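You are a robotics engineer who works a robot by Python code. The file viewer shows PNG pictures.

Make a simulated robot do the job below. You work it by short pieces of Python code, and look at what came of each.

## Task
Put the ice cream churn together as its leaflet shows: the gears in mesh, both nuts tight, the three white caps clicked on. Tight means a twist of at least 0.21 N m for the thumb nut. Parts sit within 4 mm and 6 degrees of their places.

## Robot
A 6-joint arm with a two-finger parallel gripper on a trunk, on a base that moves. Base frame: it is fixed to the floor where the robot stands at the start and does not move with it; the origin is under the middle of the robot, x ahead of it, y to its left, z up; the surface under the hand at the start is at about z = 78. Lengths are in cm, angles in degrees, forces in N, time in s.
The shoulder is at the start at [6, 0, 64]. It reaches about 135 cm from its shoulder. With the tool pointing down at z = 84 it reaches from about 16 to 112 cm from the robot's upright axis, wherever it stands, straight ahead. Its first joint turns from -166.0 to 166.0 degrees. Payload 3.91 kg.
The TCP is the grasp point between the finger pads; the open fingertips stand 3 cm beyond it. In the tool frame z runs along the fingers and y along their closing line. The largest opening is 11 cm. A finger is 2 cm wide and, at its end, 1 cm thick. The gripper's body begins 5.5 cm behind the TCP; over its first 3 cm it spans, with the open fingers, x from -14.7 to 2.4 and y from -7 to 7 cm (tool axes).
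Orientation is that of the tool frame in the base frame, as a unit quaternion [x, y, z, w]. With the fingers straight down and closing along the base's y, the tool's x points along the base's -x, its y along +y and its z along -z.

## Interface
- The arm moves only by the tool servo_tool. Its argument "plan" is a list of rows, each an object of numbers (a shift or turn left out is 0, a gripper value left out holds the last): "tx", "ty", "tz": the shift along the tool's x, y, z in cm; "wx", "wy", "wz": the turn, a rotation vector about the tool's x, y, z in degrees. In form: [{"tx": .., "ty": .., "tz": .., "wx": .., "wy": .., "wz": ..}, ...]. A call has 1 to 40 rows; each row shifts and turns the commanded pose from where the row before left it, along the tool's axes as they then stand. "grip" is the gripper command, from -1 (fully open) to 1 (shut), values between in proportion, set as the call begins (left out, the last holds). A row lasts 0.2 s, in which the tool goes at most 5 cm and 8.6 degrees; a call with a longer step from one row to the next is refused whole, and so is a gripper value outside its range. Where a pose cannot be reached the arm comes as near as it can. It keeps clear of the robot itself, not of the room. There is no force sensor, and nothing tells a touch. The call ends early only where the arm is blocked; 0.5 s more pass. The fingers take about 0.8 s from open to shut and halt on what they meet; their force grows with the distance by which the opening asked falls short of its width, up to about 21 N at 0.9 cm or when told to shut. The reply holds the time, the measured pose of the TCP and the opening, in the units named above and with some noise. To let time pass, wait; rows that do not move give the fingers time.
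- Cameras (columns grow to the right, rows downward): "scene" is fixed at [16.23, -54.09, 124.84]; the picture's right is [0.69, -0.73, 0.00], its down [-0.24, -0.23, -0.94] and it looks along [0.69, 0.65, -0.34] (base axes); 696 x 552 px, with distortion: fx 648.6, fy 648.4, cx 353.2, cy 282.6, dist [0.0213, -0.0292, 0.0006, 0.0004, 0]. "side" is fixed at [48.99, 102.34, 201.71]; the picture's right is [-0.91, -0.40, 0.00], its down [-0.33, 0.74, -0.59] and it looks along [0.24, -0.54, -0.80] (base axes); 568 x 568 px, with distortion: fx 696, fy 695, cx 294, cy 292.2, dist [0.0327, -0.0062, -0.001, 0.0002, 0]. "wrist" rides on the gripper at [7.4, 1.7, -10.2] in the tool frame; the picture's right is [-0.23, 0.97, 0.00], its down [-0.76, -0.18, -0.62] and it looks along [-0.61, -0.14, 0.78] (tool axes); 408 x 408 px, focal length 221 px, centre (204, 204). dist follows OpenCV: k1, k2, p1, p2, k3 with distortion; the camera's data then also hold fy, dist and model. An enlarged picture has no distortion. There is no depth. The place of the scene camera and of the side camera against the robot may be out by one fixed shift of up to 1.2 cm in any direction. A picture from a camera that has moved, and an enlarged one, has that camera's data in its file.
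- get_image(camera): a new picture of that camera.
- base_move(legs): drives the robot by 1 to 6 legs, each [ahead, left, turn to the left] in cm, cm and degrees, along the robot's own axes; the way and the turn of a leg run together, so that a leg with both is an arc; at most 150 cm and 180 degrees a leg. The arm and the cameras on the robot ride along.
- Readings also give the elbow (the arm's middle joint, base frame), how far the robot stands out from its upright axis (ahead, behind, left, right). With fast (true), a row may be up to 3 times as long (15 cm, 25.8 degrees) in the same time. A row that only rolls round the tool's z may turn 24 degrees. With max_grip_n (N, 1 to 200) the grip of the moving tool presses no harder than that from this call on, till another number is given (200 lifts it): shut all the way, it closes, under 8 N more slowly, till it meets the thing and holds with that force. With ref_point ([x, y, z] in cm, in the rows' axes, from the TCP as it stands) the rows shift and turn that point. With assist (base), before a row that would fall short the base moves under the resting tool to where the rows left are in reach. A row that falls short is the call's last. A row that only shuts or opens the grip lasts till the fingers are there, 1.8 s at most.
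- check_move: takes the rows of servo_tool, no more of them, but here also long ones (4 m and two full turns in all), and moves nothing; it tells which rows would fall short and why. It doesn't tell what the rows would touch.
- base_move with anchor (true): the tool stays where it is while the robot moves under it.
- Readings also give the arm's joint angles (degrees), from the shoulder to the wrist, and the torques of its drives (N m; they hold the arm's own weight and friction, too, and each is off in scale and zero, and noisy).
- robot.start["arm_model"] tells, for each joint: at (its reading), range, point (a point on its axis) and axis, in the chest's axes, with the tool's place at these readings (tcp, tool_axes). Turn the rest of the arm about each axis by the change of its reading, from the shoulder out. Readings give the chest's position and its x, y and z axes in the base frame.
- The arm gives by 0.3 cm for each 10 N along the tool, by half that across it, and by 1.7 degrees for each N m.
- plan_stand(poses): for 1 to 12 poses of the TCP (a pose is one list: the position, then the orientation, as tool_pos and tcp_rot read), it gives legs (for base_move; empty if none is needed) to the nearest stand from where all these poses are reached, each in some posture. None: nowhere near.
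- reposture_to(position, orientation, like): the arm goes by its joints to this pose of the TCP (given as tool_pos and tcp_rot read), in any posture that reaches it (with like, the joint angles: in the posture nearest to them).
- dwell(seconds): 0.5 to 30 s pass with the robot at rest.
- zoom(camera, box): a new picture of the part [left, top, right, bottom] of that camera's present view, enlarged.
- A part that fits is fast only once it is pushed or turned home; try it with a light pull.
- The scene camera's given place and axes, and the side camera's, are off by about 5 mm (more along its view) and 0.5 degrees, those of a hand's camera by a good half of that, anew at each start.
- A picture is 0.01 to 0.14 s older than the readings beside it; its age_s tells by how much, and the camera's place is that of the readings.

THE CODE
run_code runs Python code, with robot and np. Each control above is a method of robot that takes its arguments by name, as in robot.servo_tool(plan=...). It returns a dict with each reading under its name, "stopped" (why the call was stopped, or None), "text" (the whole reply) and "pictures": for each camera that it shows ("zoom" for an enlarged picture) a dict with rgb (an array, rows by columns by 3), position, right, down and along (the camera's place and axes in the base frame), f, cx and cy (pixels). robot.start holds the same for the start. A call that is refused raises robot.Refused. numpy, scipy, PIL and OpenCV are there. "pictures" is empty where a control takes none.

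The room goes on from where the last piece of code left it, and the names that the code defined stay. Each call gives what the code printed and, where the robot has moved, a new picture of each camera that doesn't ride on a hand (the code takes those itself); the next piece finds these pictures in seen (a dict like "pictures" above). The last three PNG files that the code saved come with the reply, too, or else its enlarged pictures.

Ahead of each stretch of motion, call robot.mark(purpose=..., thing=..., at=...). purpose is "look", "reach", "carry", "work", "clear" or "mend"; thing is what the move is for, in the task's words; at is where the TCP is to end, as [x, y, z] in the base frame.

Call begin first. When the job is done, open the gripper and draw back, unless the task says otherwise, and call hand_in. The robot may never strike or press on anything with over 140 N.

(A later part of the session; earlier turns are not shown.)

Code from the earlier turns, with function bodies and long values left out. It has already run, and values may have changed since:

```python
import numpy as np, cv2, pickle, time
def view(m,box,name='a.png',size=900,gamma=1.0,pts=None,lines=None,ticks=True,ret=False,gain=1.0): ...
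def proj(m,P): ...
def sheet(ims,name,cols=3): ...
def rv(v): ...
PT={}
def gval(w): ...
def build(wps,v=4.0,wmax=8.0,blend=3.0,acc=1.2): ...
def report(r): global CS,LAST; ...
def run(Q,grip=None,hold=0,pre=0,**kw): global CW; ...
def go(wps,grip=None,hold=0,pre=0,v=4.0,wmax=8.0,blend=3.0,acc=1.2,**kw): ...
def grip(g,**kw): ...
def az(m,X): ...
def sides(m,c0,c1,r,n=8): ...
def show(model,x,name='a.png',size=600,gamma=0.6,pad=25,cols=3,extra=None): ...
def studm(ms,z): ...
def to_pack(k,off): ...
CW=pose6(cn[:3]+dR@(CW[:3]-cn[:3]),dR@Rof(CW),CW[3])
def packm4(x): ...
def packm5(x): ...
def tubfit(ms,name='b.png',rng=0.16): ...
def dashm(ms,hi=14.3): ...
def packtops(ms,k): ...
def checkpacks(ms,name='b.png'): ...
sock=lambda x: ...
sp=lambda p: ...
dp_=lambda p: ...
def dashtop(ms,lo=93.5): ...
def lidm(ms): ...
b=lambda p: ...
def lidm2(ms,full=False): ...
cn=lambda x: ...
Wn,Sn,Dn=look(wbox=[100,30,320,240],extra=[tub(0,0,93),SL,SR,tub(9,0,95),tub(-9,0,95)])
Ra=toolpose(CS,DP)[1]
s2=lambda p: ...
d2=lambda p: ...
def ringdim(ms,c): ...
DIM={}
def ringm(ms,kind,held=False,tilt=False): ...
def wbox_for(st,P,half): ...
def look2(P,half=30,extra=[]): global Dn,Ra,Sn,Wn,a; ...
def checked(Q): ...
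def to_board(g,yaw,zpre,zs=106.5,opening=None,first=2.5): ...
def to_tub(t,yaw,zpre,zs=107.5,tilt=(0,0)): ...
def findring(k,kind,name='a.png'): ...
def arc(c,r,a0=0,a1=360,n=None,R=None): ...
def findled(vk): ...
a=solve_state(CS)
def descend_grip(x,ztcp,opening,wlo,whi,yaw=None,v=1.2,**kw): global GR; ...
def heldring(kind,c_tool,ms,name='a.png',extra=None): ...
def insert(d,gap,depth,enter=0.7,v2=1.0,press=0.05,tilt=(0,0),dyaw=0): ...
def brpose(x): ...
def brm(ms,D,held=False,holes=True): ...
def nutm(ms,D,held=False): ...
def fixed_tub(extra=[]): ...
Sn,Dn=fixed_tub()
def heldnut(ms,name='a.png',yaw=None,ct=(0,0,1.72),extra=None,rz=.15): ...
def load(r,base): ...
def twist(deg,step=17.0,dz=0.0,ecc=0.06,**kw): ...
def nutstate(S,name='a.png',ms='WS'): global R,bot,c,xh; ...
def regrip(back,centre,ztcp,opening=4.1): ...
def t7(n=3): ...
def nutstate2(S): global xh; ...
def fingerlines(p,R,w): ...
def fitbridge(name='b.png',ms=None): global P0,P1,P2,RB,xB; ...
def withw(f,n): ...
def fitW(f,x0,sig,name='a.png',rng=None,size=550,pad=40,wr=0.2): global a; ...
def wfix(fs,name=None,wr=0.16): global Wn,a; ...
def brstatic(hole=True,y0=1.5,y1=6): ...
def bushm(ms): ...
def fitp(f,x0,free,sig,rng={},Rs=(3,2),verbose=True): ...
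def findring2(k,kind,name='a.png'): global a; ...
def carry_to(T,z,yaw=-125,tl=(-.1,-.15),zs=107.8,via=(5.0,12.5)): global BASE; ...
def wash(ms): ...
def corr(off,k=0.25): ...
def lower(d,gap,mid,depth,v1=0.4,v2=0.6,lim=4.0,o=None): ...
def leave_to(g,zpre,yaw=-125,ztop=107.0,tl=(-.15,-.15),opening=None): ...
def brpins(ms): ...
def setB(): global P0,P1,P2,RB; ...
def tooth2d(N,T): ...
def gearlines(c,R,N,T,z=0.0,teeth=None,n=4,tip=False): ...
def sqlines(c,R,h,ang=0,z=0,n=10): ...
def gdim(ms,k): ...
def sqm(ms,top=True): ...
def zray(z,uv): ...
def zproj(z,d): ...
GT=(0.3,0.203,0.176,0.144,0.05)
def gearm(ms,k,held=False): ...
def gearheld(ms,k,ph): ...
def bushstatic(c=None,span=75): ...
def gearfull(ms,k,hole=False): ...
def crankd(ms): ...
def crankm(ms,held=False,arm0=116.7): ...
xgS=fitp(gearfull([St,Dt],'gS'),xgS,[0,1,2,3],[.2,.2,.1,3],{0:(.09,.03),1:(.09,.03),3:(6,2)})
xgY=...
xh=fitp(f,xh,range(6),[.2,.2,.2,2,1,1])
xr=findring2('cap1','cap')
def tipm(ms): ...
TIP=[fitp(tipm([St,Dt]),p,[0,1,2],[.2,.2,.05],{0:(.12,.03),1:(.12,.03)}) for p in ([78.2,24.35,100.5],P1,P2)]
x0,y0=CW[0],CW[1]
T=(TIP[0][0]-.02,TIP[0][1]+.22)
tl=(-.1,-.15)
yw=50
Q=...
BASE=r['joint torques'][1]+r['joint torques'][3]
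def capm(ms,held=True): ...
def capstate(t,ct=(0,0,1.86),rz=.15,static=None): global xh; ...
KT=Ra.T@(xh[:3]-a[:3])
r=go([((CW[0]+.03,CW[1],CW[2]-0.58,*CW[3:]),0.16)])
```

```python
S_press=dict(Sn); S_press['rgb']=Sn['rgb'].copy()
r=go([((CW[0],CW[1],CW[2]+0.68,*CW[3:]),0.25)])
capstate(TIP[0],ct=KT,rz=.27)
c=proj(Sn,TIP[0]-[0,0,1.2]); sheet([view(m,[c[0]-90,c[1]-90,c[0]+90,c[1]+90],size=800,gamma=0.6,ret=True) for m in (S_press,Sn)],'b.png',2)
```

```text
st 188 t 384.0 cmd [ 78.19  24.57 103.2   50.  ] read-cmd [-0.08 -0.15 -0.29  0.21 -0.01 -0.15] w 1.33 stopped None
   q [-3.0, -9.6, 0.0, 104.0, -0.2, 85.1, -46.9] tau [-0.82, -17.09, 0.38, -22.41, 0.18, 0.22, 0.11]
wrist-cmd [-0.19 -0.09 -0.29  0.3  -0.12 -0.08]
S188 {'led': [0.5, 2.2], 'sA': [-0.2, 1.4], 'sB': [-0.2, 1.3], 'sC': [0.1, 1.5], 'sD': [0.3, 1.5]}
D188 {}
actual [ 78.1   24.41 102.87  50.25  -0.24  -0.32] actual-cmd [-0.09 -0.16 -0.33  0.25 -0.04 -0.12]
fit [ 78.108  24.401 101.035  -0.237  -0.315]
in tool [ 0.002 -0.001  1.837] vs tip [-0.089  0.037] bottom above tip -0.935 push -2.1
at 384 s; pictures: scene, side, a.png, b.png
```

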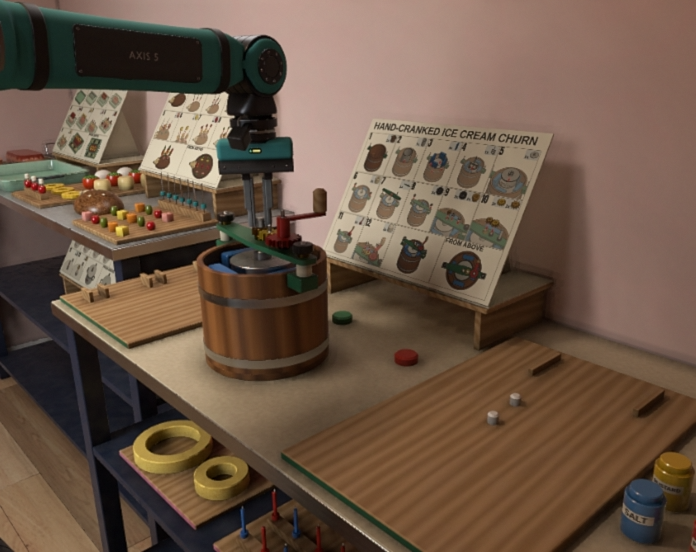

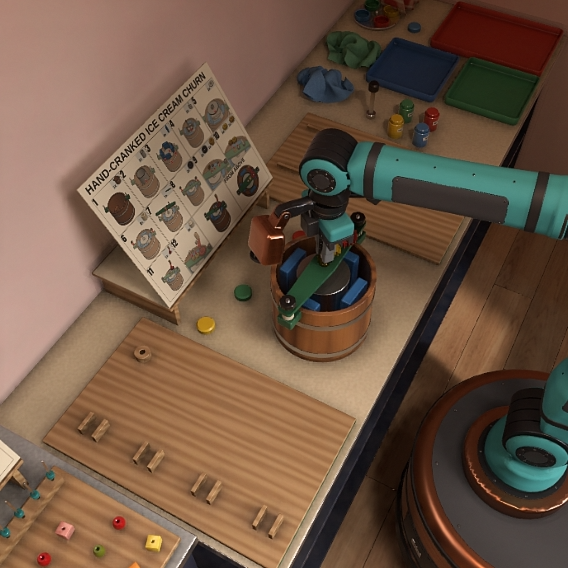

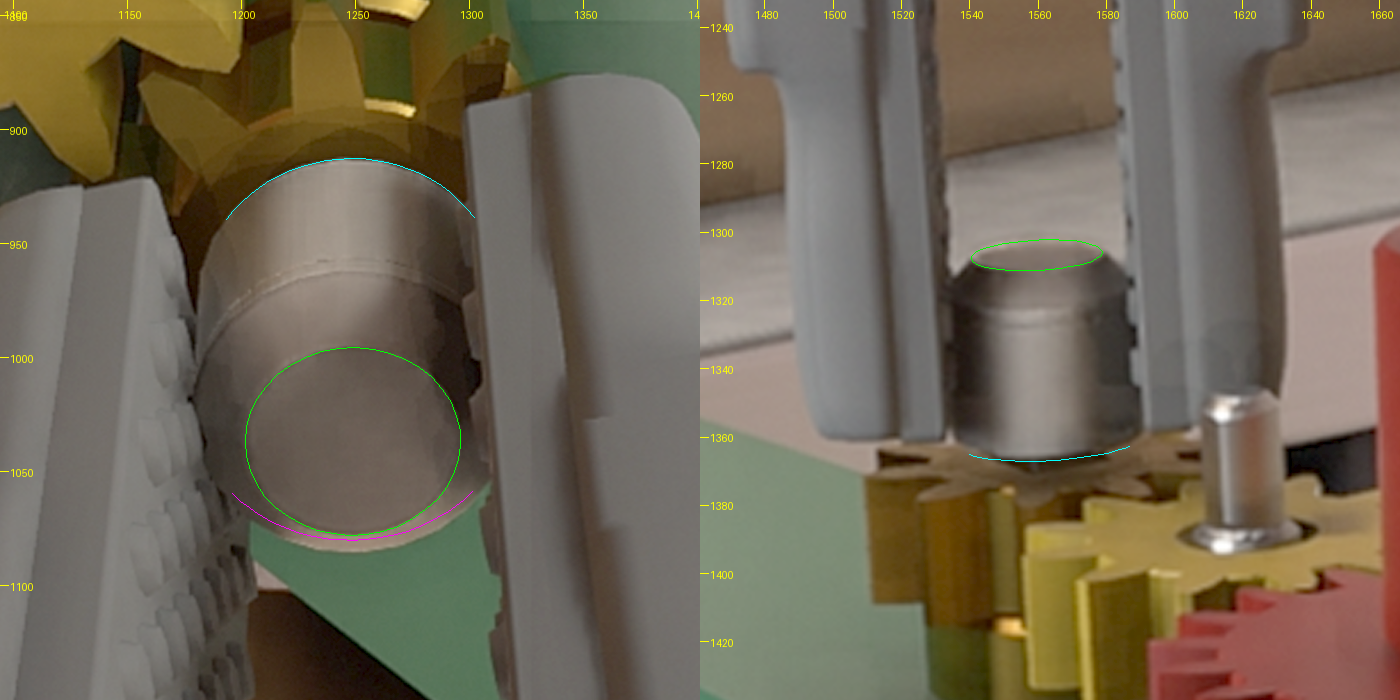

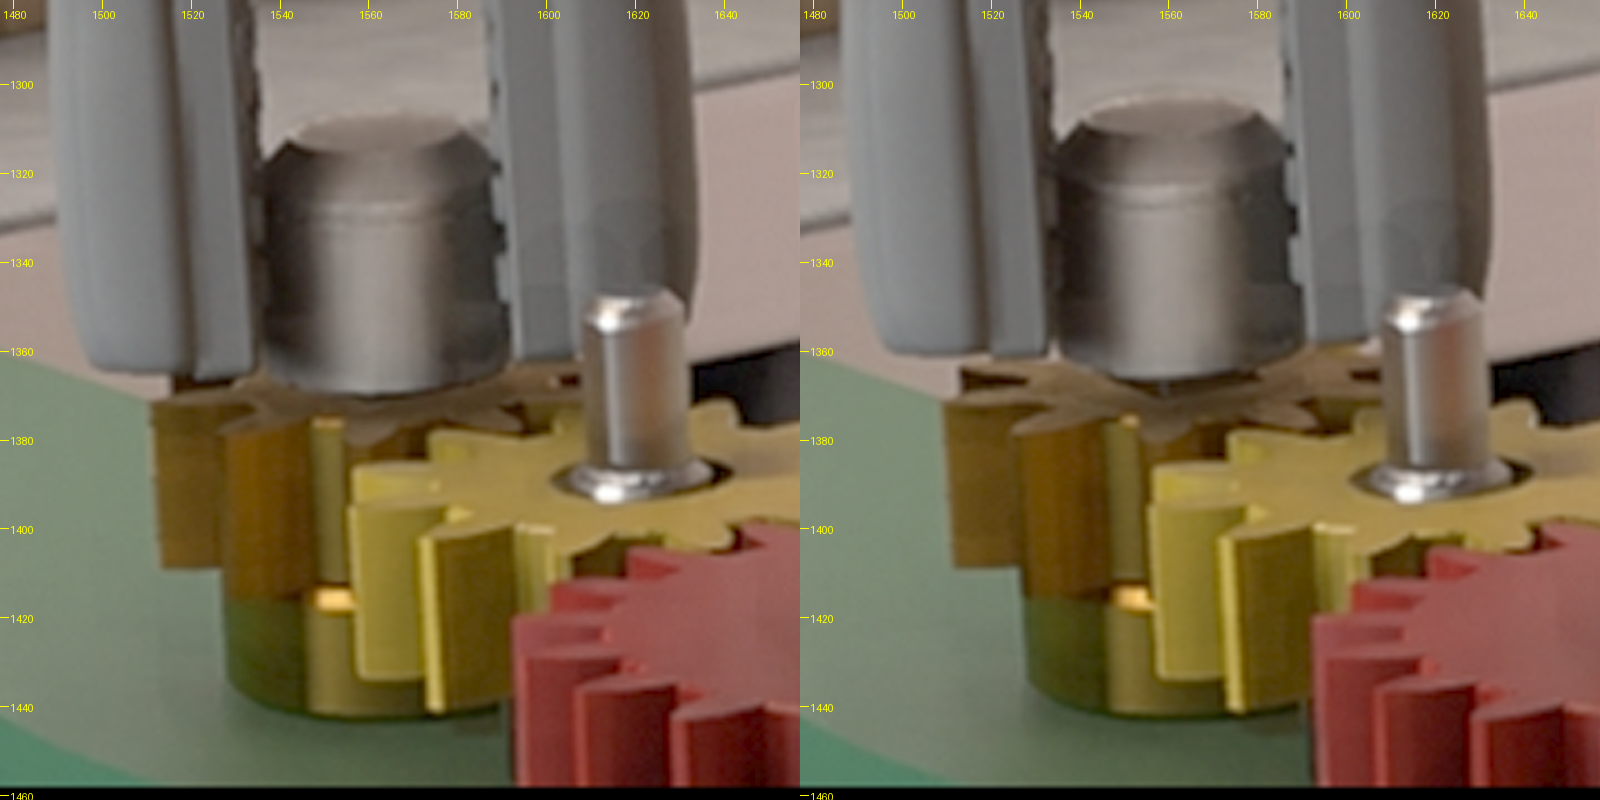

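```python
r=go([((CW[0]+.03,CW[1]-.06,CW[2]+0.22,*CW[3:]),0.2)])
capstate(TIP[0],ct=KT,rz=.27)
c=proj(Sn,TIP[0]-[0,0,1.2]); sheet([view(m,[c[0]-90,c[1]-90,c[0]+90,c[1]+90],size=800,gamma=0.6,ret=True) for m in (S_press,Sn)],'b.png',2)
```

```text
st 189 t 384.8 cmd [ 78.22  24.51 103.42  50.  ] read-cmd [-0.09 -0.11 -0.31  0.31 -0.01 -0.15] w 1.33 stopped None
   q [-2.9, -9.5, 0.0, 103.7, -0.2, 85.4, -47.0] tau [0.56, -17.15, 0.55, -22.33, 0.07, 0.06, 0.03]
wrist-cmd [-0.2   0.01 -0.41  0.3  -0.03 -0.02]
S189 {'led': [0.7, 0.7], 'sA': [0.2, 0.1], 'sB': [0.3, -0.0], 'sC': [0.6, 0.3], 'sD': [0.7, 0.5]}
D189 {}
actual [ 78.14  24.4  103.1   50.31  -0.21  -0.29] actual-cmd [-0.08 -0.11 -0.32  0.31 -0.01 -0.09]
fit [ 78.139  24.387 101.274  -0.206  -0.286]
in tool [ 0.008 -0.001  1.825] vs tip [-0.057  0.023] bottom above tip -0.697 push -2.0
at 385 s; pictures: scene, side, a.png, b.png
```

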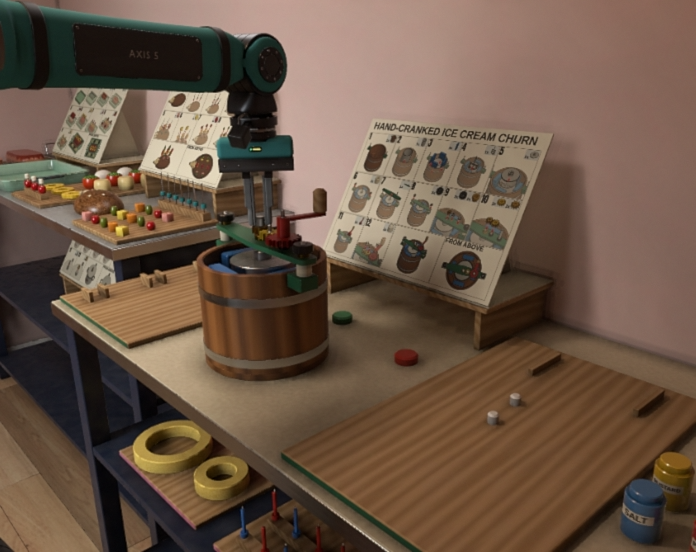

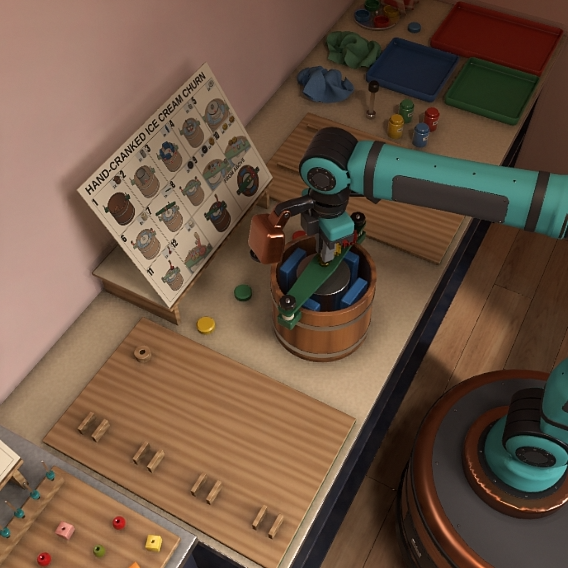

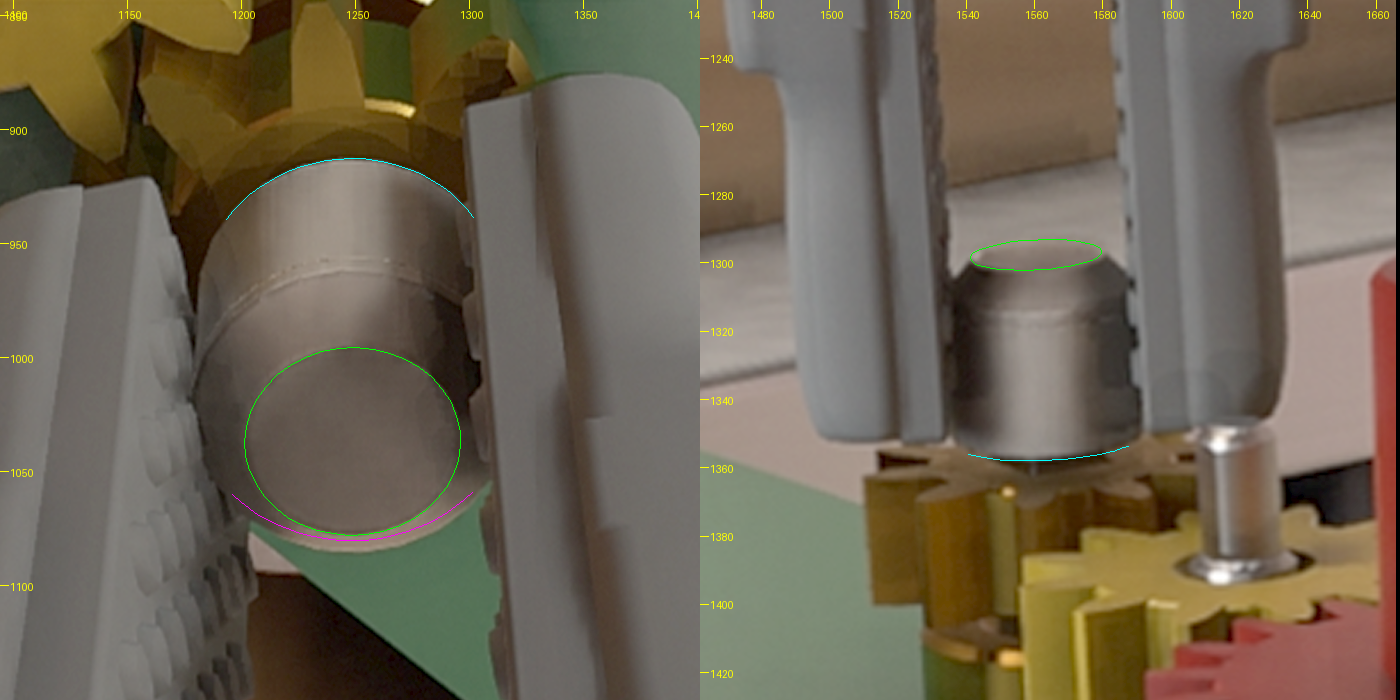

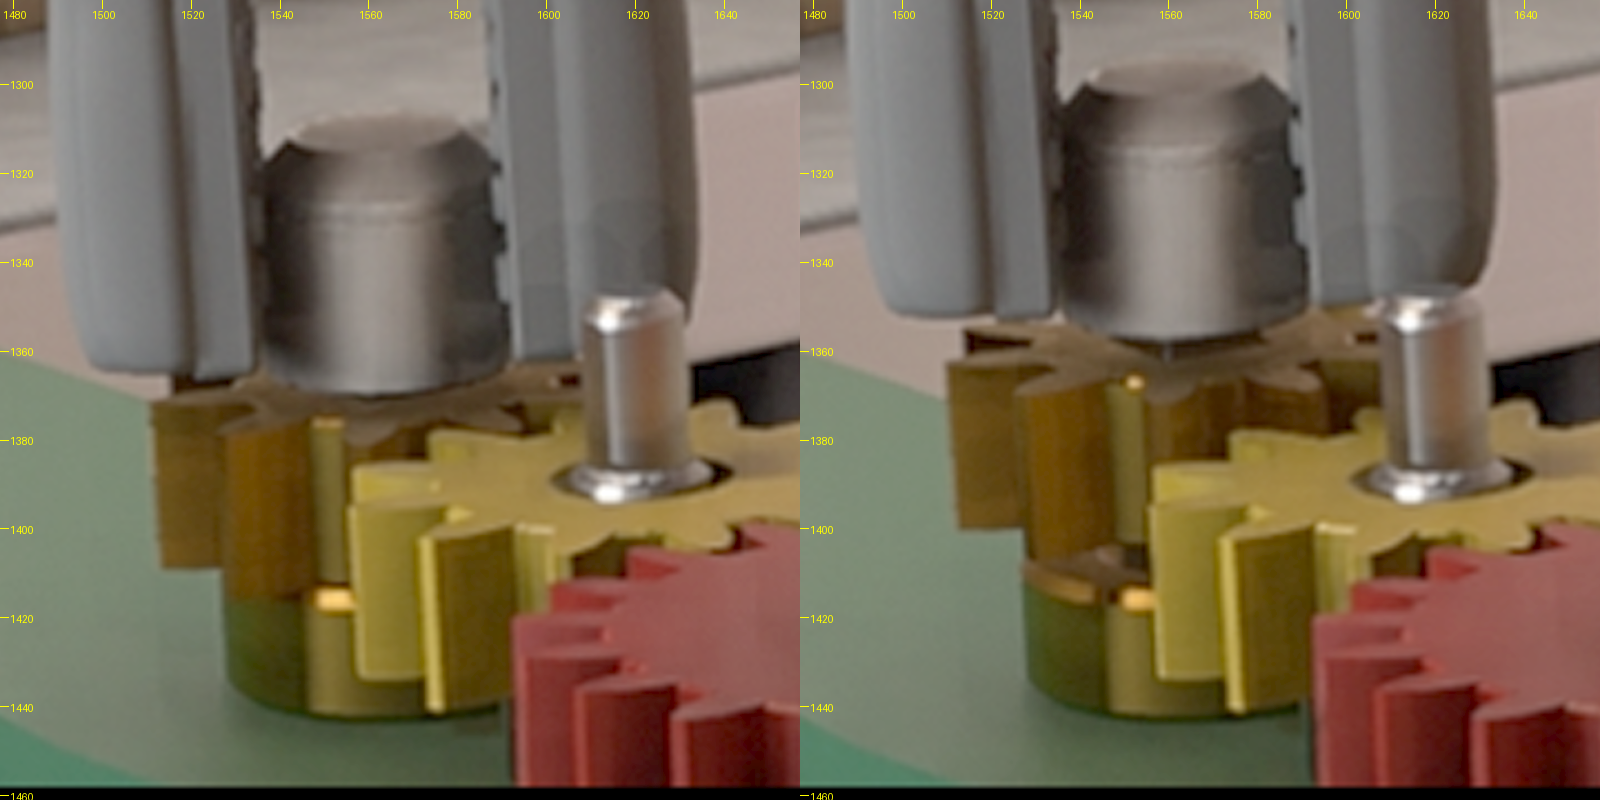

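```python
r=go([((CW[0]+.01,CW[1]-.05,CW[2]-0.5,*CW[3:]),0.2)]); print('push',load(r,BASE))
capstate(TIP[0],ct=KT,rz=.27)
assert xh[2]<101.0, 'not down'
robot.mark(purpose='clear',thing='first white cap',at=[float(TIP[0][0]),float(TIP[0][1]),108.5])
grip(gval(2.8))
g=PT['cap2']
robot.mark(purpose='reach',thing='second white cap',at=[float(g[0]),float(g[1]),82.37])
def cap_approach(g,yaw):
    x0,y0=CW[0],CW[1]; o=tuple(CW[3:]); tl=(-.1,-.15); G=(g[0]-.1,g[1]+.22)
    Q=build([((x0,y0,110.2,*o),2.4),((x0+(G[0]-x0)*.25,10,110.2,47,*tl),4.5),((x0+(G[0]-x0)*.7,-6,102,41,*tl),4.5),((*G,90.0,yaw,*tl),4.5),((*G,84.7,yaw,*tl),2.2)],v=4.5,wmax=8.2,blend=2.0)
    print(len(Q)); return run(checked(Q))
cap_approach(g,35)
xr=findring2('cap2','cap')
St,Dt=fixed_tub(extra=[P2+[8,-1,3]])
xgS=fitp(gearfull([St,Dt],'gS'),xgS,[0,1,2,3],[.2,.2,.1,3],{0:(.12,.03),1:(.12,.03),3:(6,2)})
xgY=fitp(gearfull([St,Dt],'gY',True),xgY,[0,1,2,3],[.2,.2,.1,3],{0:(.09,.03),1:(.09,.03),3:(6,2)})
xc0=fitp(capm([St,Dt],held=False),[78.15,24.3,100.96,0,0],[0,1,2],.2,{0:(.12,.03),1:(.12,.03),2:(.06,.03)})
TIP[1:]=[fitp(tipm([St,Dt]),p,[0,1,2],[.2,.2,.05],{0:(.09,.03),1:(.09,.03)}) for p in TIP[1:]]
show(lambda x:gearfull([St,Dt],'gS')(xgS)+capm([St,Dt],held=False)(xc0)+sum([tipm([St,Dt])(t) for t in TIP[1:]],[]),None,'b.png',size=900,pad=60,cols=2)
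```

```text
st 190 t 385.7 cmd [ 78.23  24.46 102.92  50.  ] read-cmd [-0.25 -0.11 -0.09  0.31  0.09 -0.1 ] w 1.33 stopped None
   q [-2.8, -9.6, 0.0, 104.1, -0.1, 85.0, -47.2] tau [0.43, -13.59, 0.3, -18.67, -0.14, 0.09, 0.1]
push 5.0392156862745034
wrist-cmd [-0.25 -0.08 -0.03  0.3  -0.03 -0.14]
S190 {'led': [5.3, 3.0], 'sA': [4.6, 2.3], 'sB': [4.8, 2.1], 'sC': [4.9, 2.2], 'sD': [5.0, 2.1]}
D190 {}
actual [ 78.06  24.27 102.77  50.32  -0.13  -0.3 ] actual-cmd [-0.16 -0.19 -0.15  0.32  0.07 -0.1 ]
fit [ 78.077  24.263 100.935  -0.126  -0.302]
in tool [ 0.001 -0.004  1.836] vs tip [-0.12  -0.101] bottom above tip -1.035 push 5.0
st 191 t 386.3 cmd [ 78.23  24.46 102.92  50.  ] read-cmd [-0.16 -0.26 -0.29  0.31  0.09 -0.1 ] w 2.85 stopped None
   q [-2.7, -9.5, 0.0, 104.3, -0.1, 84.8, -47.2] tau [-0.1, -16.73, 0.52, -21.52, -0.08, 0.14, 0.11]
19
st 192 t 391.0 cmd [ 82.72 -15.72  84.7   35.  ] read-cmd [ 0.2  -0.42 -0.07  0.02  0.35  0.11] w 2.85 stopped None
   q [35.0, 8.9, 0.0, 103.3, 0.2, 67.6, -69.8] tau [0.08, -33.57, 0.1, -20.0, 0.02, 0.11, 0.1]
wrist-cmd [ 0.16 -0.2  -0.25  0.17  0.14  0.2 ]
S192 {}
D192 {}
actual [ 82.91 -16.08  84.58  35.08   0.17  -0.01] actual-cmd [ 0.19 -0.36 -0.12  0.08  0.27  0.14]
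fit [ 82.818 -15.936  80.516]
hand shift [ 0.026 -0.02 ] a-cmd [ 0.21 -0.38 -0.12  0.08  0.27  0.14]
vs start [-0.001  0.006  0.   ]
fit [78.111 24.269 99.432 79.35   0.     0.   ]
fit [77.676 21.535 99.434  4.438  0.     0.   ]
fit [ 78.147  24.294 100.961   0.      0.   ]
fit [ 77.695  21.568 100.522]
fit [ 76.997  17.623 103.519]
at 391 s; pictures: scene, side, a.png, b.png
```

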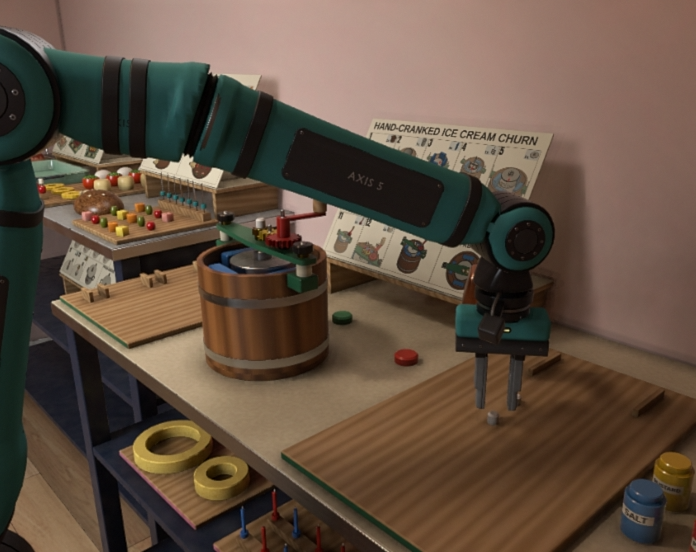

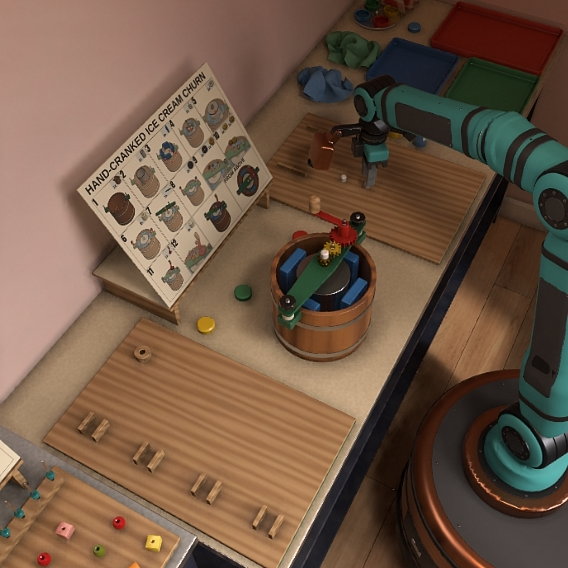

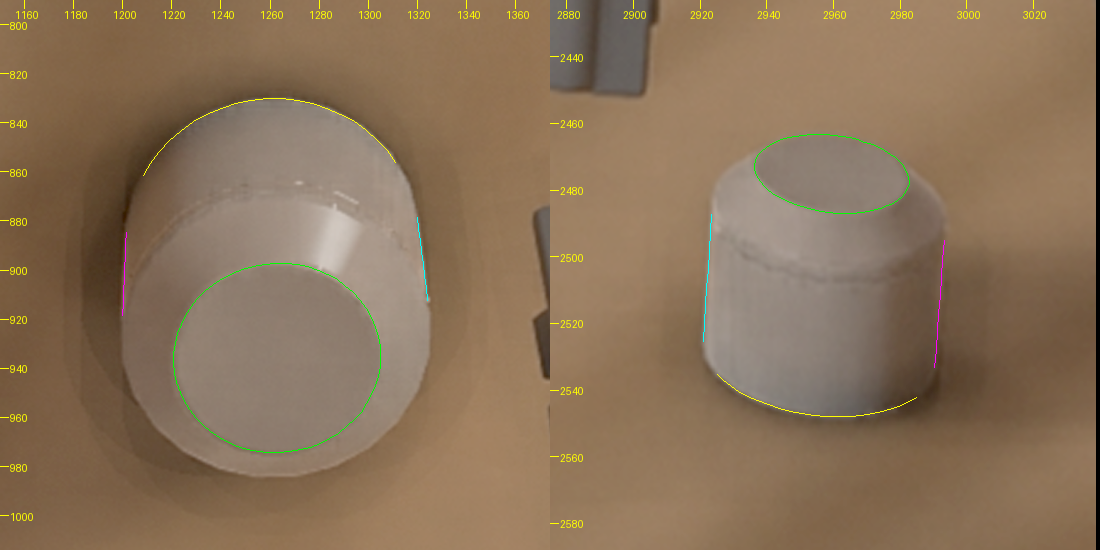

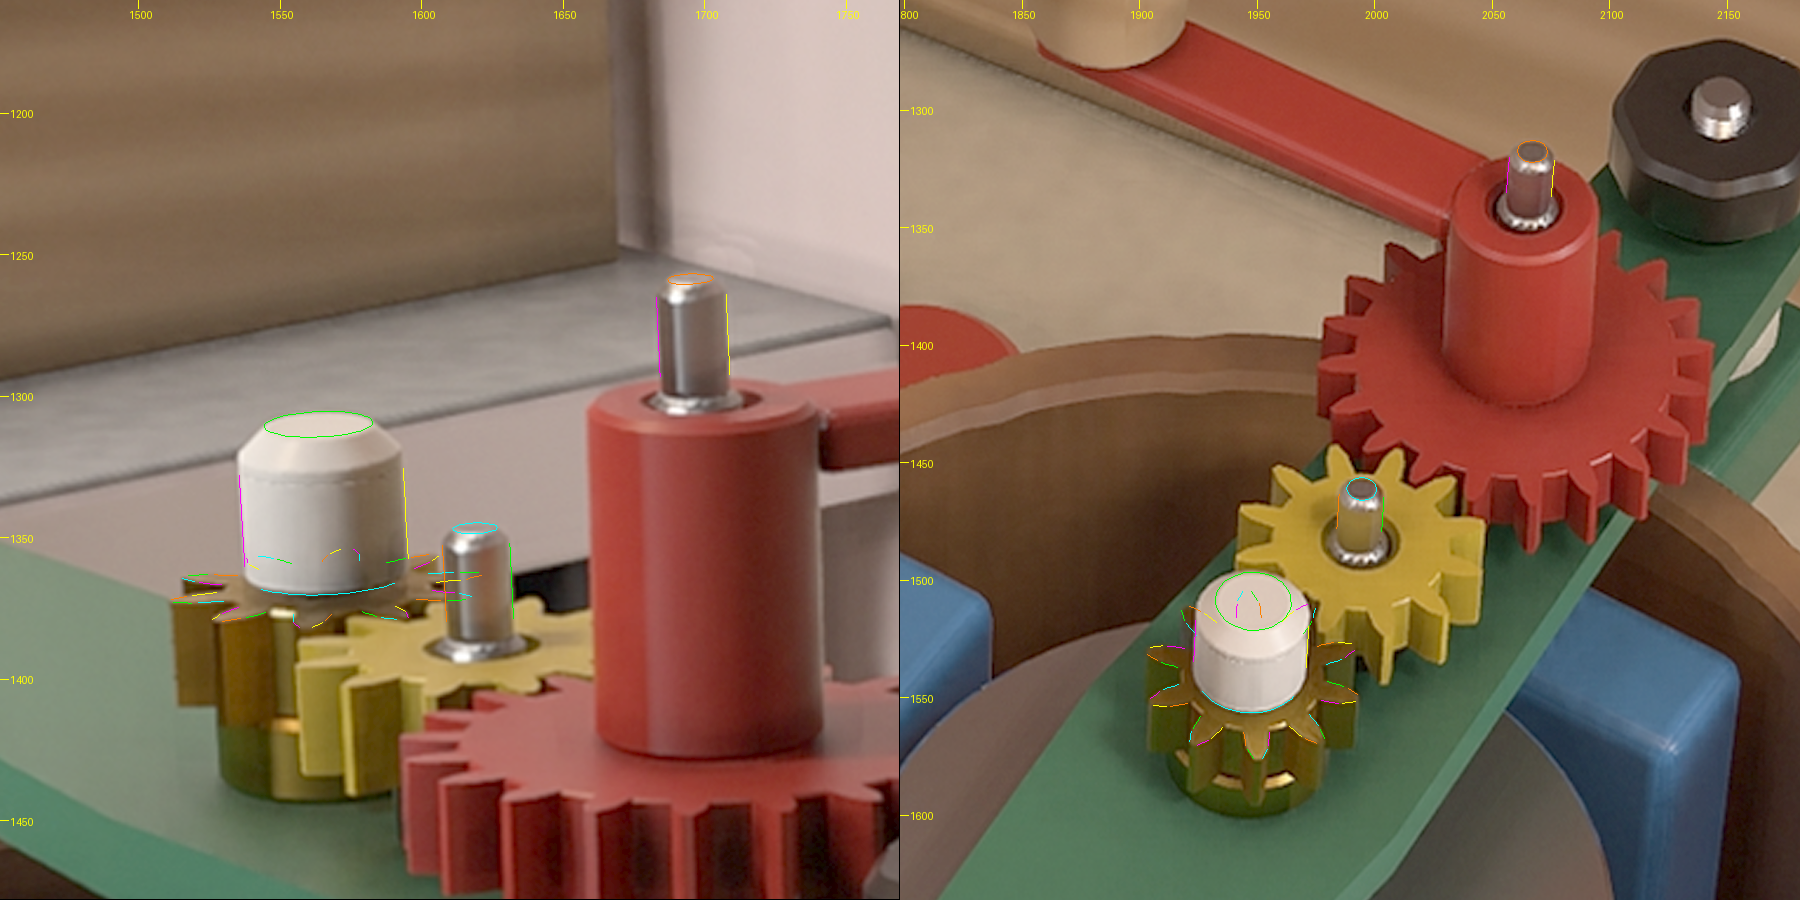

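```python
r=descend_grip(xr[:2],82.37,2.8,1.25,1.6)
robot.mark(purpose='carry',thing='second white cap',at=[float(TIP[1][0]),float(TIP[1][1]),102.8])
x0,y0=CW[0],CW[1]; T=(TIP[1][0]+.02,TIP[1][1]+.22); tl=(-.15,-.1); yw=50
Q=build([((x0,y0,87.0,*CW[3:]),2.5),((80.2,1.0,103.5,42,*tl),4.5),((78.3,13,109.0,47,*tl),4.5),((*T,108.6,yw,*tl),4.0),((*T,104.55,yw,*tl),1.5)],v=4.5,wmax=8.2,blend=2.0)
print(len(Q)); r=run(checked(Q)); BASE=r['joint torques'][1]+r['joint torques'][3]
capstate(TIP[1],static=lambda:gearlines(*brpose(xgY),12,GT,teeth=[4,5,6,7,8,9,10]))
```

```text
st 193 t 392.0 cmd [ 82.6  -15.56  82.49  35.  ] read-cmd [ 0.07 -0.17 -0.25  0.02  0.52  0.1 ] w 2.85 stopped None
   q [34.8, 9.3, 0.0, 105.5, 0.2, 65.2, -69.7] tau [-0.08, -34.18, 0.33, -19.6, 0.15, 0.04, 0.06]
st 194 t 392.5 cmd [ 82.6  -15.56  82.49  35.  ] read-cmd [ 0.07 -0.17 -0.21  0.02  0.12 -0.14] w 1.4 stopped None
   q [34.8, 9.1, 0.0, 105.6, 0.1, 64.7, -69.6] tau [-0.19, -34.1, -0.01, -20.13, 0.01, 0.0, 0.12]
18
st 195 t 397.1 cmd [ 77.72  21.79 104.55  50.  ] read-cmd [-0.02 -0.24 -0.26  0.05  0.21  0.25] w 1.4 stopped None
   q [0.3, -9.8, 0.0, 102.8, 0.0, 87.0, -50.0] tau [0.6, -15.84, 0.64, -20.61, 0.01, -0.07, 0.0]
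wrist-cmd [-0.1   0.02 -0.37  0.11  0.06  0.27]
S195 {'led': [-1.1, 2.8], 'sA': [-1.5, 2.4], 'sB': [-1.4, 2.3], 'sC': [-1.2, 1.9], 'sD': [-1.3, 1.8]}
D195 {}
actual [ 77.69  21.59 104.23  50.08  -0.     0.15] actual-cmd [-0.02 -0.2  -0.32  0.08  0.15  0.25]
hand shift [0. 0.] a-cmd [-0.02 -0.2  -0.32  0.08  0.15  0.25]
fit [ 77.687  21.583 102.549  -0.001   0.152]
in tool [ 0.007 -0.004  1.683] vs tip [-0.008  0.015] bottom above tip 0.577 push 0.0
at 397 s; pictures: scene, side, b.png, a.png
```

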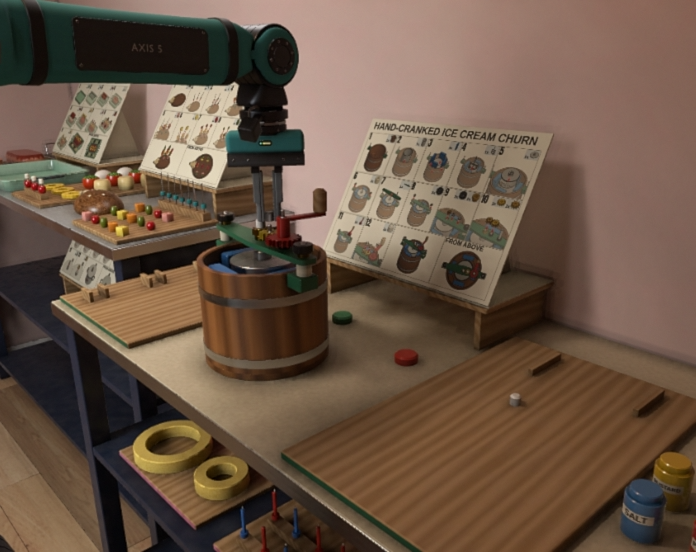

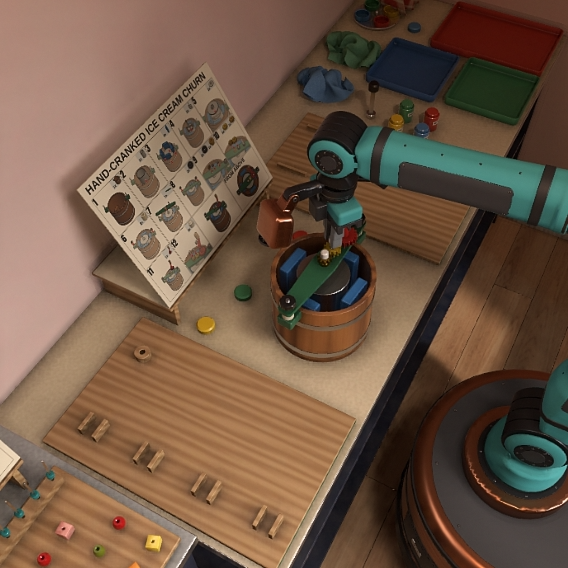

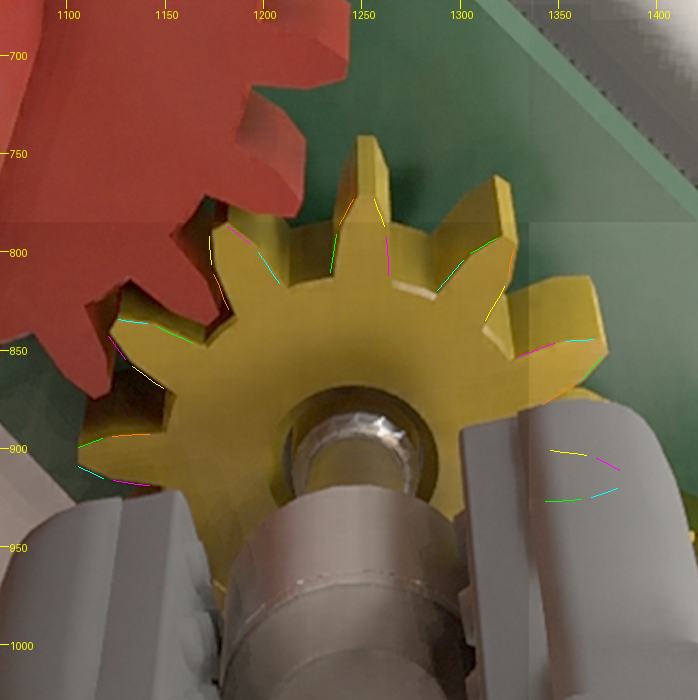

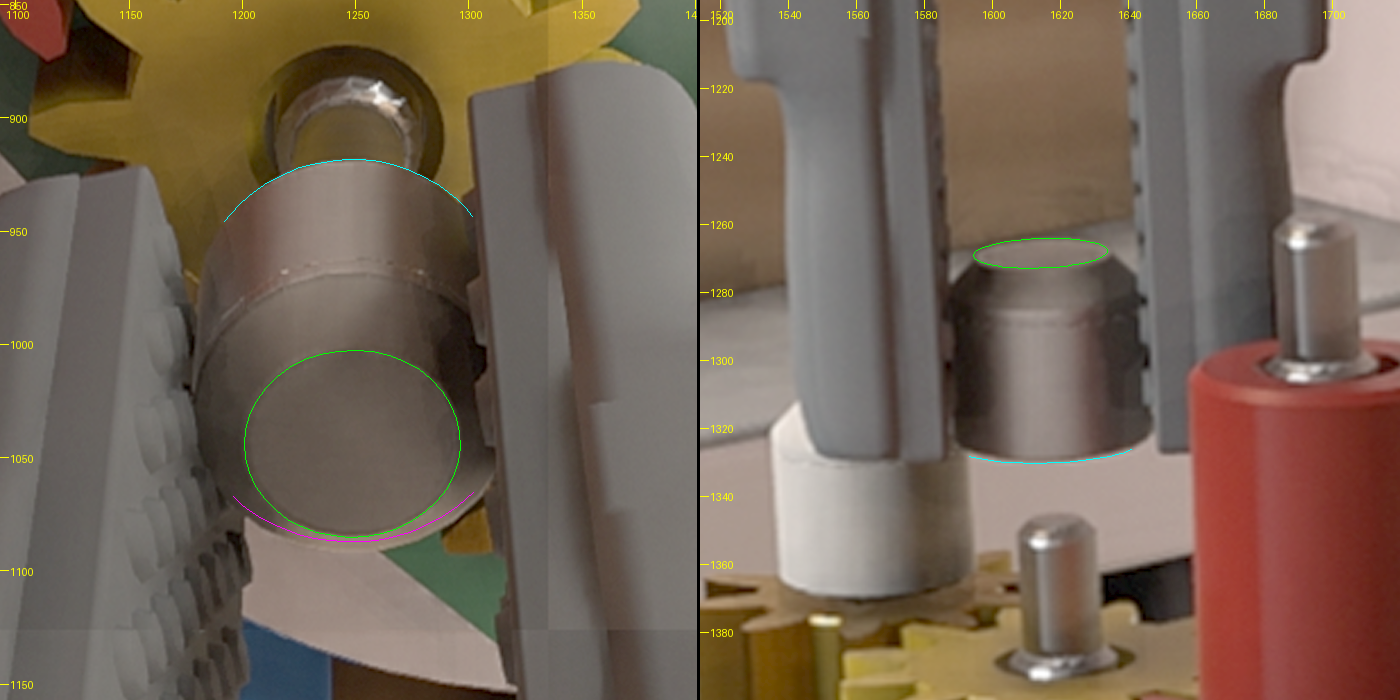

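```python
KT=Ra.T@(xh[:3]-a[:3])
r=go([((CW[0]+.01,CW[1]-.01,CW[2]-1.25,*CW[3:]),0.3)]); p=load(r,BASE); print('push',p)
assert p<4
robot.mark(purpose='work',thing='second white cap',at=[float(TIP[1][0]),float(TIP[1][1]),102.65])
r=go([((CW[0],CW[1],CW[2]-0.85,*CW[3:]),0.17)])
capstate(TIP[1],ct=KT,rz=.27)
```

```text
st 196 t 398.4 cmd [ 77.73  21.78 103.3   50.  ] read-cmd [-0.17 -0.27 -0.31  0.05  0.3   0.04] w 1.4 stopped None
   q [0.4, -9.9, 0.0, 104.2, 0.0, 85.6, -50.1] tau [-0.01, -16.74, 0.51, -20.83, -0.16, 0.19, 0.04]
push -1.098039215686265
st 197 t 399.7 cmd [ 77.73  21.78 102.45  50.  ] read-cmd [-0.12 -0.26  0.33 -0.05  0.3   0.04] w 1.4 stopped None
   q [0.4, -9.8, 0.0, 104.5, 0.1, 85.2, -50.1] tau [1.84, -9.57, 0.39, -14.09, -0.82, -0.05, -0.01]
wrist-cmd [-0.08  0.01  0.21  0.1   0.12  0.06]
S197 {'led': [2.0, 5.6], 'sA': [1.6, 4.9], 'sB': [1.5, 4.9], 'sC': [1.4, 4.9], 'sD': [1.5, 5.0]}
D197 {}
actual [ 77.66  21.53 102.65  50.01   0.11  -0.03] actual-cmd [-0.07 -0.24  0.2   0.01  0.26  0.07]
fit [ 77.668  21.539 100.945   0.114  -0.033]
in tool [-0.006 -0.005  1.705] vs tip [-0.027 -0.029] bottom above tip -1.027 push 12.5
at 400 s; pictures: scene, side, a.png
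```

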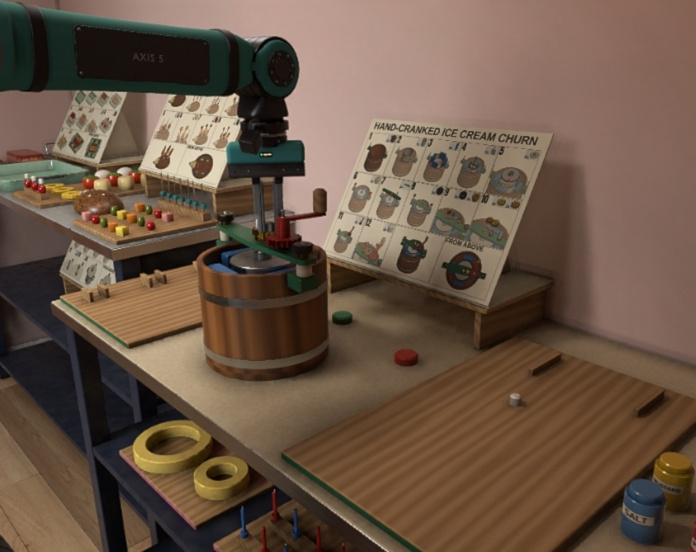

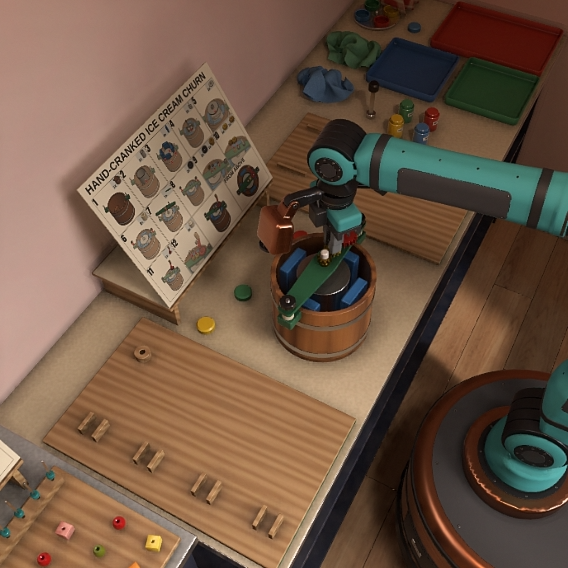

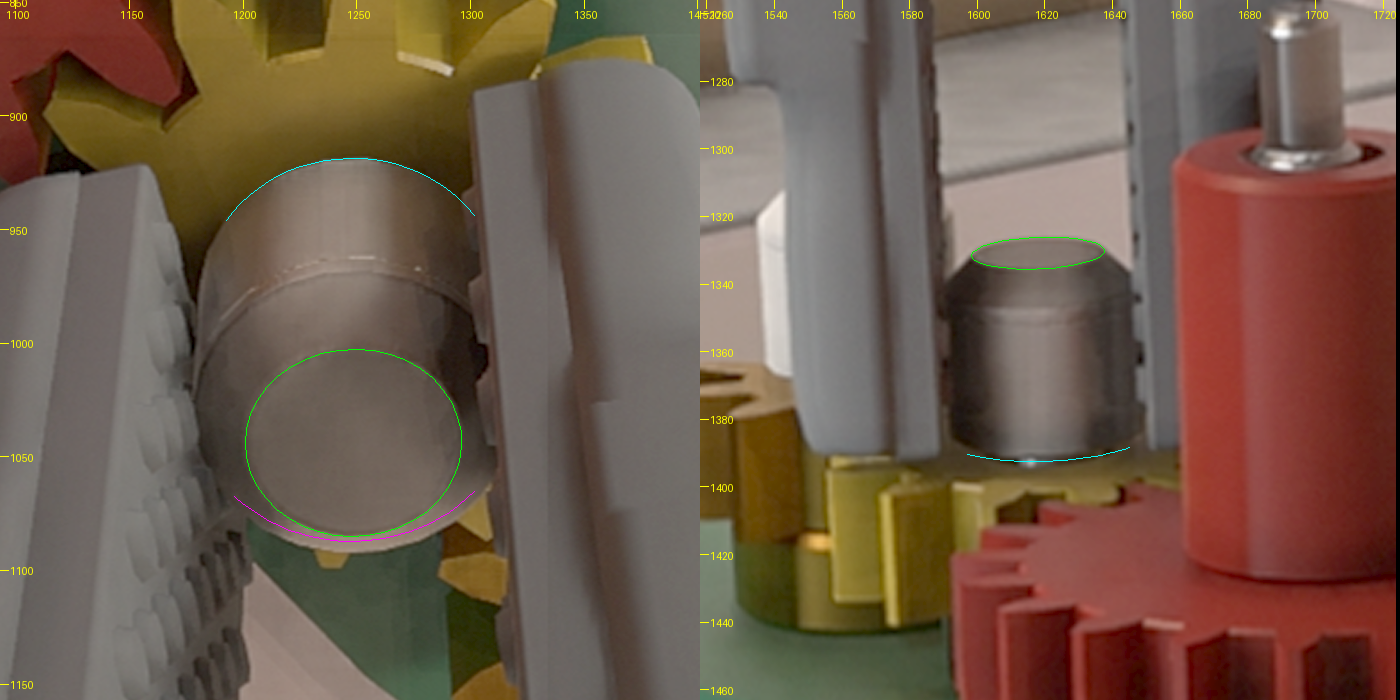

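```python
r=go([((CW[0],CW[1]+.04,CW[2]+0.68,*CW[3:]),0.25)])
capstate(TIP[1],ct=KT,rz=.27)
```

```text
st 198 t 400.8 cmd [ 77.73  21.82 103.13  50.  ] read-cmd [-0.11 -0.3  -0.35 -0.05  0.31  0.3 ] w 1.4 stopped None
   q [0.4, -9.8, 0.0, 104.5, 0.1, 85.4, -50.1] tau [1.07, -17.96, 0.17, -23.6, -0.48, -0.2, 0.06]
wrist-cmd [-0.16 -0.21 -0.52  0.09  0.09  0.34]
S198 {'led': [1.4, 5.6], 'sA': [1.1, 5.3], 'sB': [1.1, 5.2], 'sC': [1.0, 4.9], 'sD': [0.9, 4.8]}
D198 {}
actual [ 77.64  21.51 102.65  50.01   0.09   0.22] actual-cmd [-0.09 -0.31 -0.48  0.01  0.24  0.32]
fit [ 77.637  21.511 100.954   0.09    0.217]
in tool [-0.003 -0.005  1.699] vs tip [-0.058 -0.056] bottom above tip -1.018 push -5.0
at 401 s; pictures: scene, side, a.png
```

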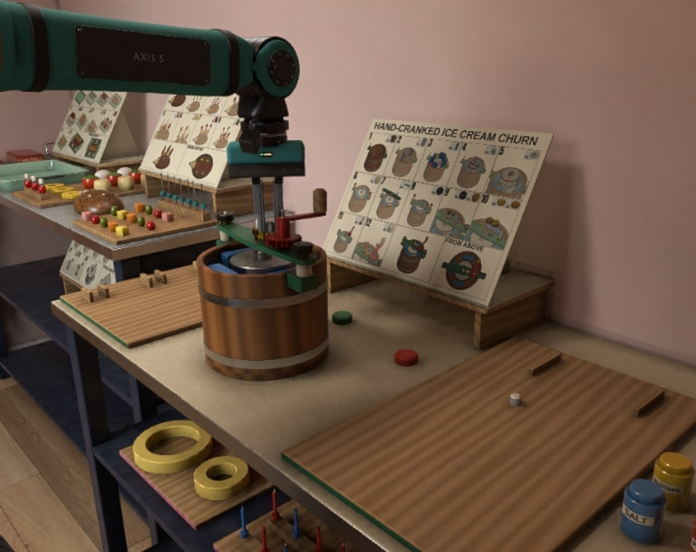

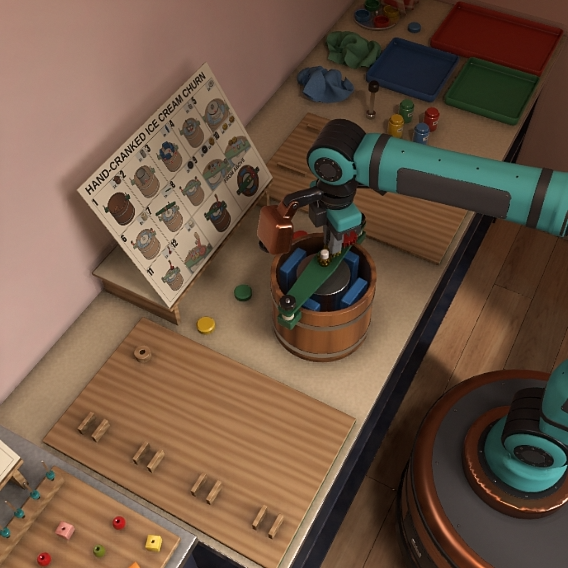

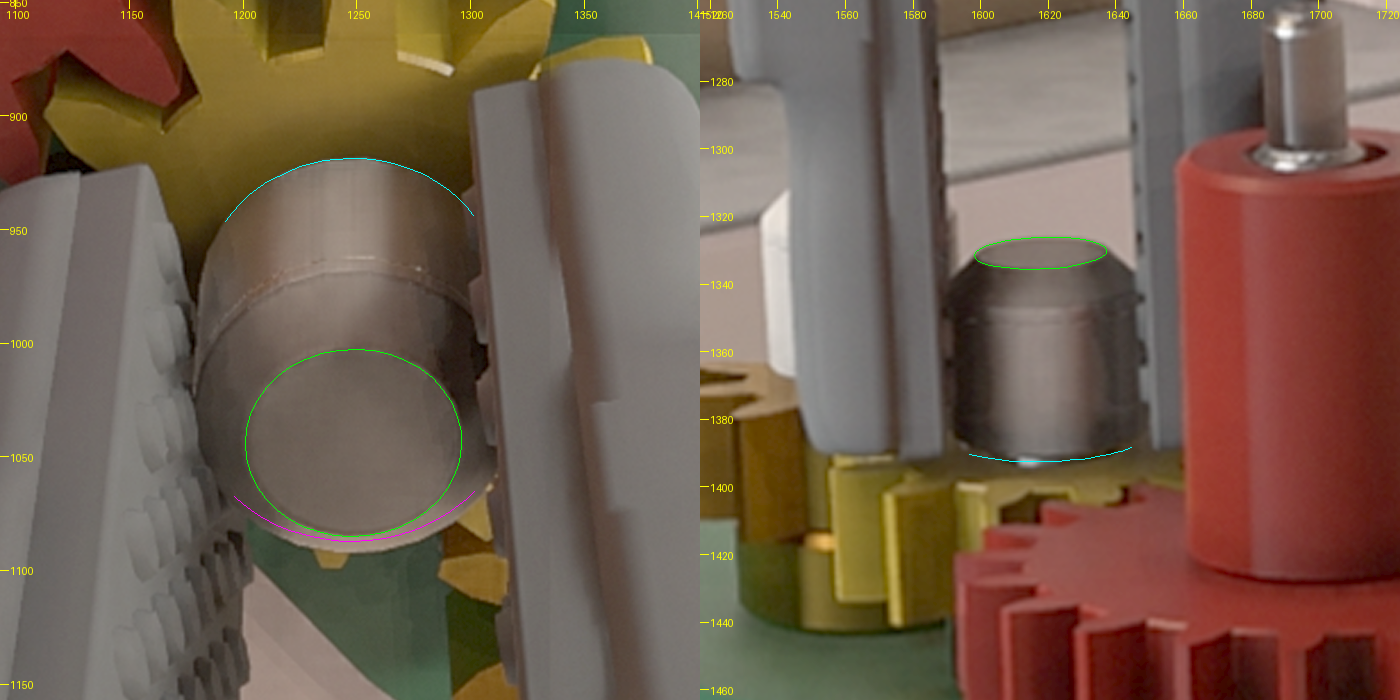

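```python
robot.mark(purpose='clear',thing='second white cap',at=[float(TIP[1][0]),float(TIP[1][1]),110.0])
grip(gval(2.7))
g=DIM['cap3'][:3]
robot.mark(purpose='reach',thing='third white cap',at=[float(g[0]),float(g[1]),82.37])
x0,y0=CW[0],CW[1]; o=tuple(CW[3:]); tl=(-.15,-.1); G=(g[0]-.15,g[1]+.25)
Q=build([((x0,y0,110.5,*o),2.4),((80.0,9,110.5,50,*tl),4.5),((85.3,-6,102,50,*tl),4.5),((*G,90.0,50,*tl),4.5),((*G,84.7,50,*tl),2.2)],v=4.5,wmax=8.2,blend=2.0)
print(len(Q)); r=run(checked(Q))
xr=findring2('cap3','cap')
St,Dt=fixed_tub(extra=[P2+[8,-1,3]])
xc1=fitp(capm([St,Dt],held=False),[*TIP[1][:2],100.96,0,0],[0,1,2],.2,{0:(.12,.03),1:(.12,.03),2:(.06,.03)})
TIP[2]=fitp(tipm([St,Dt]),TIP[2],[0,1,2],[.2,.2,.05],{0:(.09,.03),1:(.09,.03)})
show(lambda x:capm([St,Dt],held=False)(xc1)+capm([St,Dt],held=False)(xc0)+tipm([St,Dt])(TIP[2]),None,'b.png',size=900,pad=80,cols=2)
```

```text
st 199 t 401.7 cmd [ 77.73  21.82 103.13  50.  ] read-cmd [ 0.07 -0.25 -0.33  0.41 -0.11  0.11] w 2.68 stopped None
   q [0.2, -9.8, 0.0, 104.3, -0.2, 85.5, -50.3] tau [0.36, -16.95, 0.2, -20.81, -0.05, 0.13, -0.02]
19
st 200 t 406.2 cmd [ 88.84 -15.41  84.7   50.  ] read-cmd [-0.16 -0.18 -0.38  0.41  0.05  0.05] w 2.68 stopped None
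   q [31.8, 13.2, 0.0, 98.0, -0.1, 68.6, -81.9] tau [-0.2, -39.32, 0.11, -19.72, 0.04, 0.21, 0.12]
wrist-cmd [-0.1  -0.09 -0.55  0.52 -0.11  0.25]
S200 {}
D200 {}
actual [ 88.7  -15.56  84.27  50.46  -0.17   0.03] actual-cmd [-0.14 -0.15 -0.43  0.46 -0.02  0.13]
fit [ 88.994 -15.662  80.51 ]
hand shift [0.181 0.034] a-cmd [ 0.04 -0.12 -0.43  0.46 -0.02  0.13]
vs start [ 0.002 -0.001  0.   ]
fit [ 77.696  21.564 100.949   0.      0.   ]
fit [ 76.998  17.624 103.52 ]
at 406 s; pictures: scene, side, a.png, b.png
```

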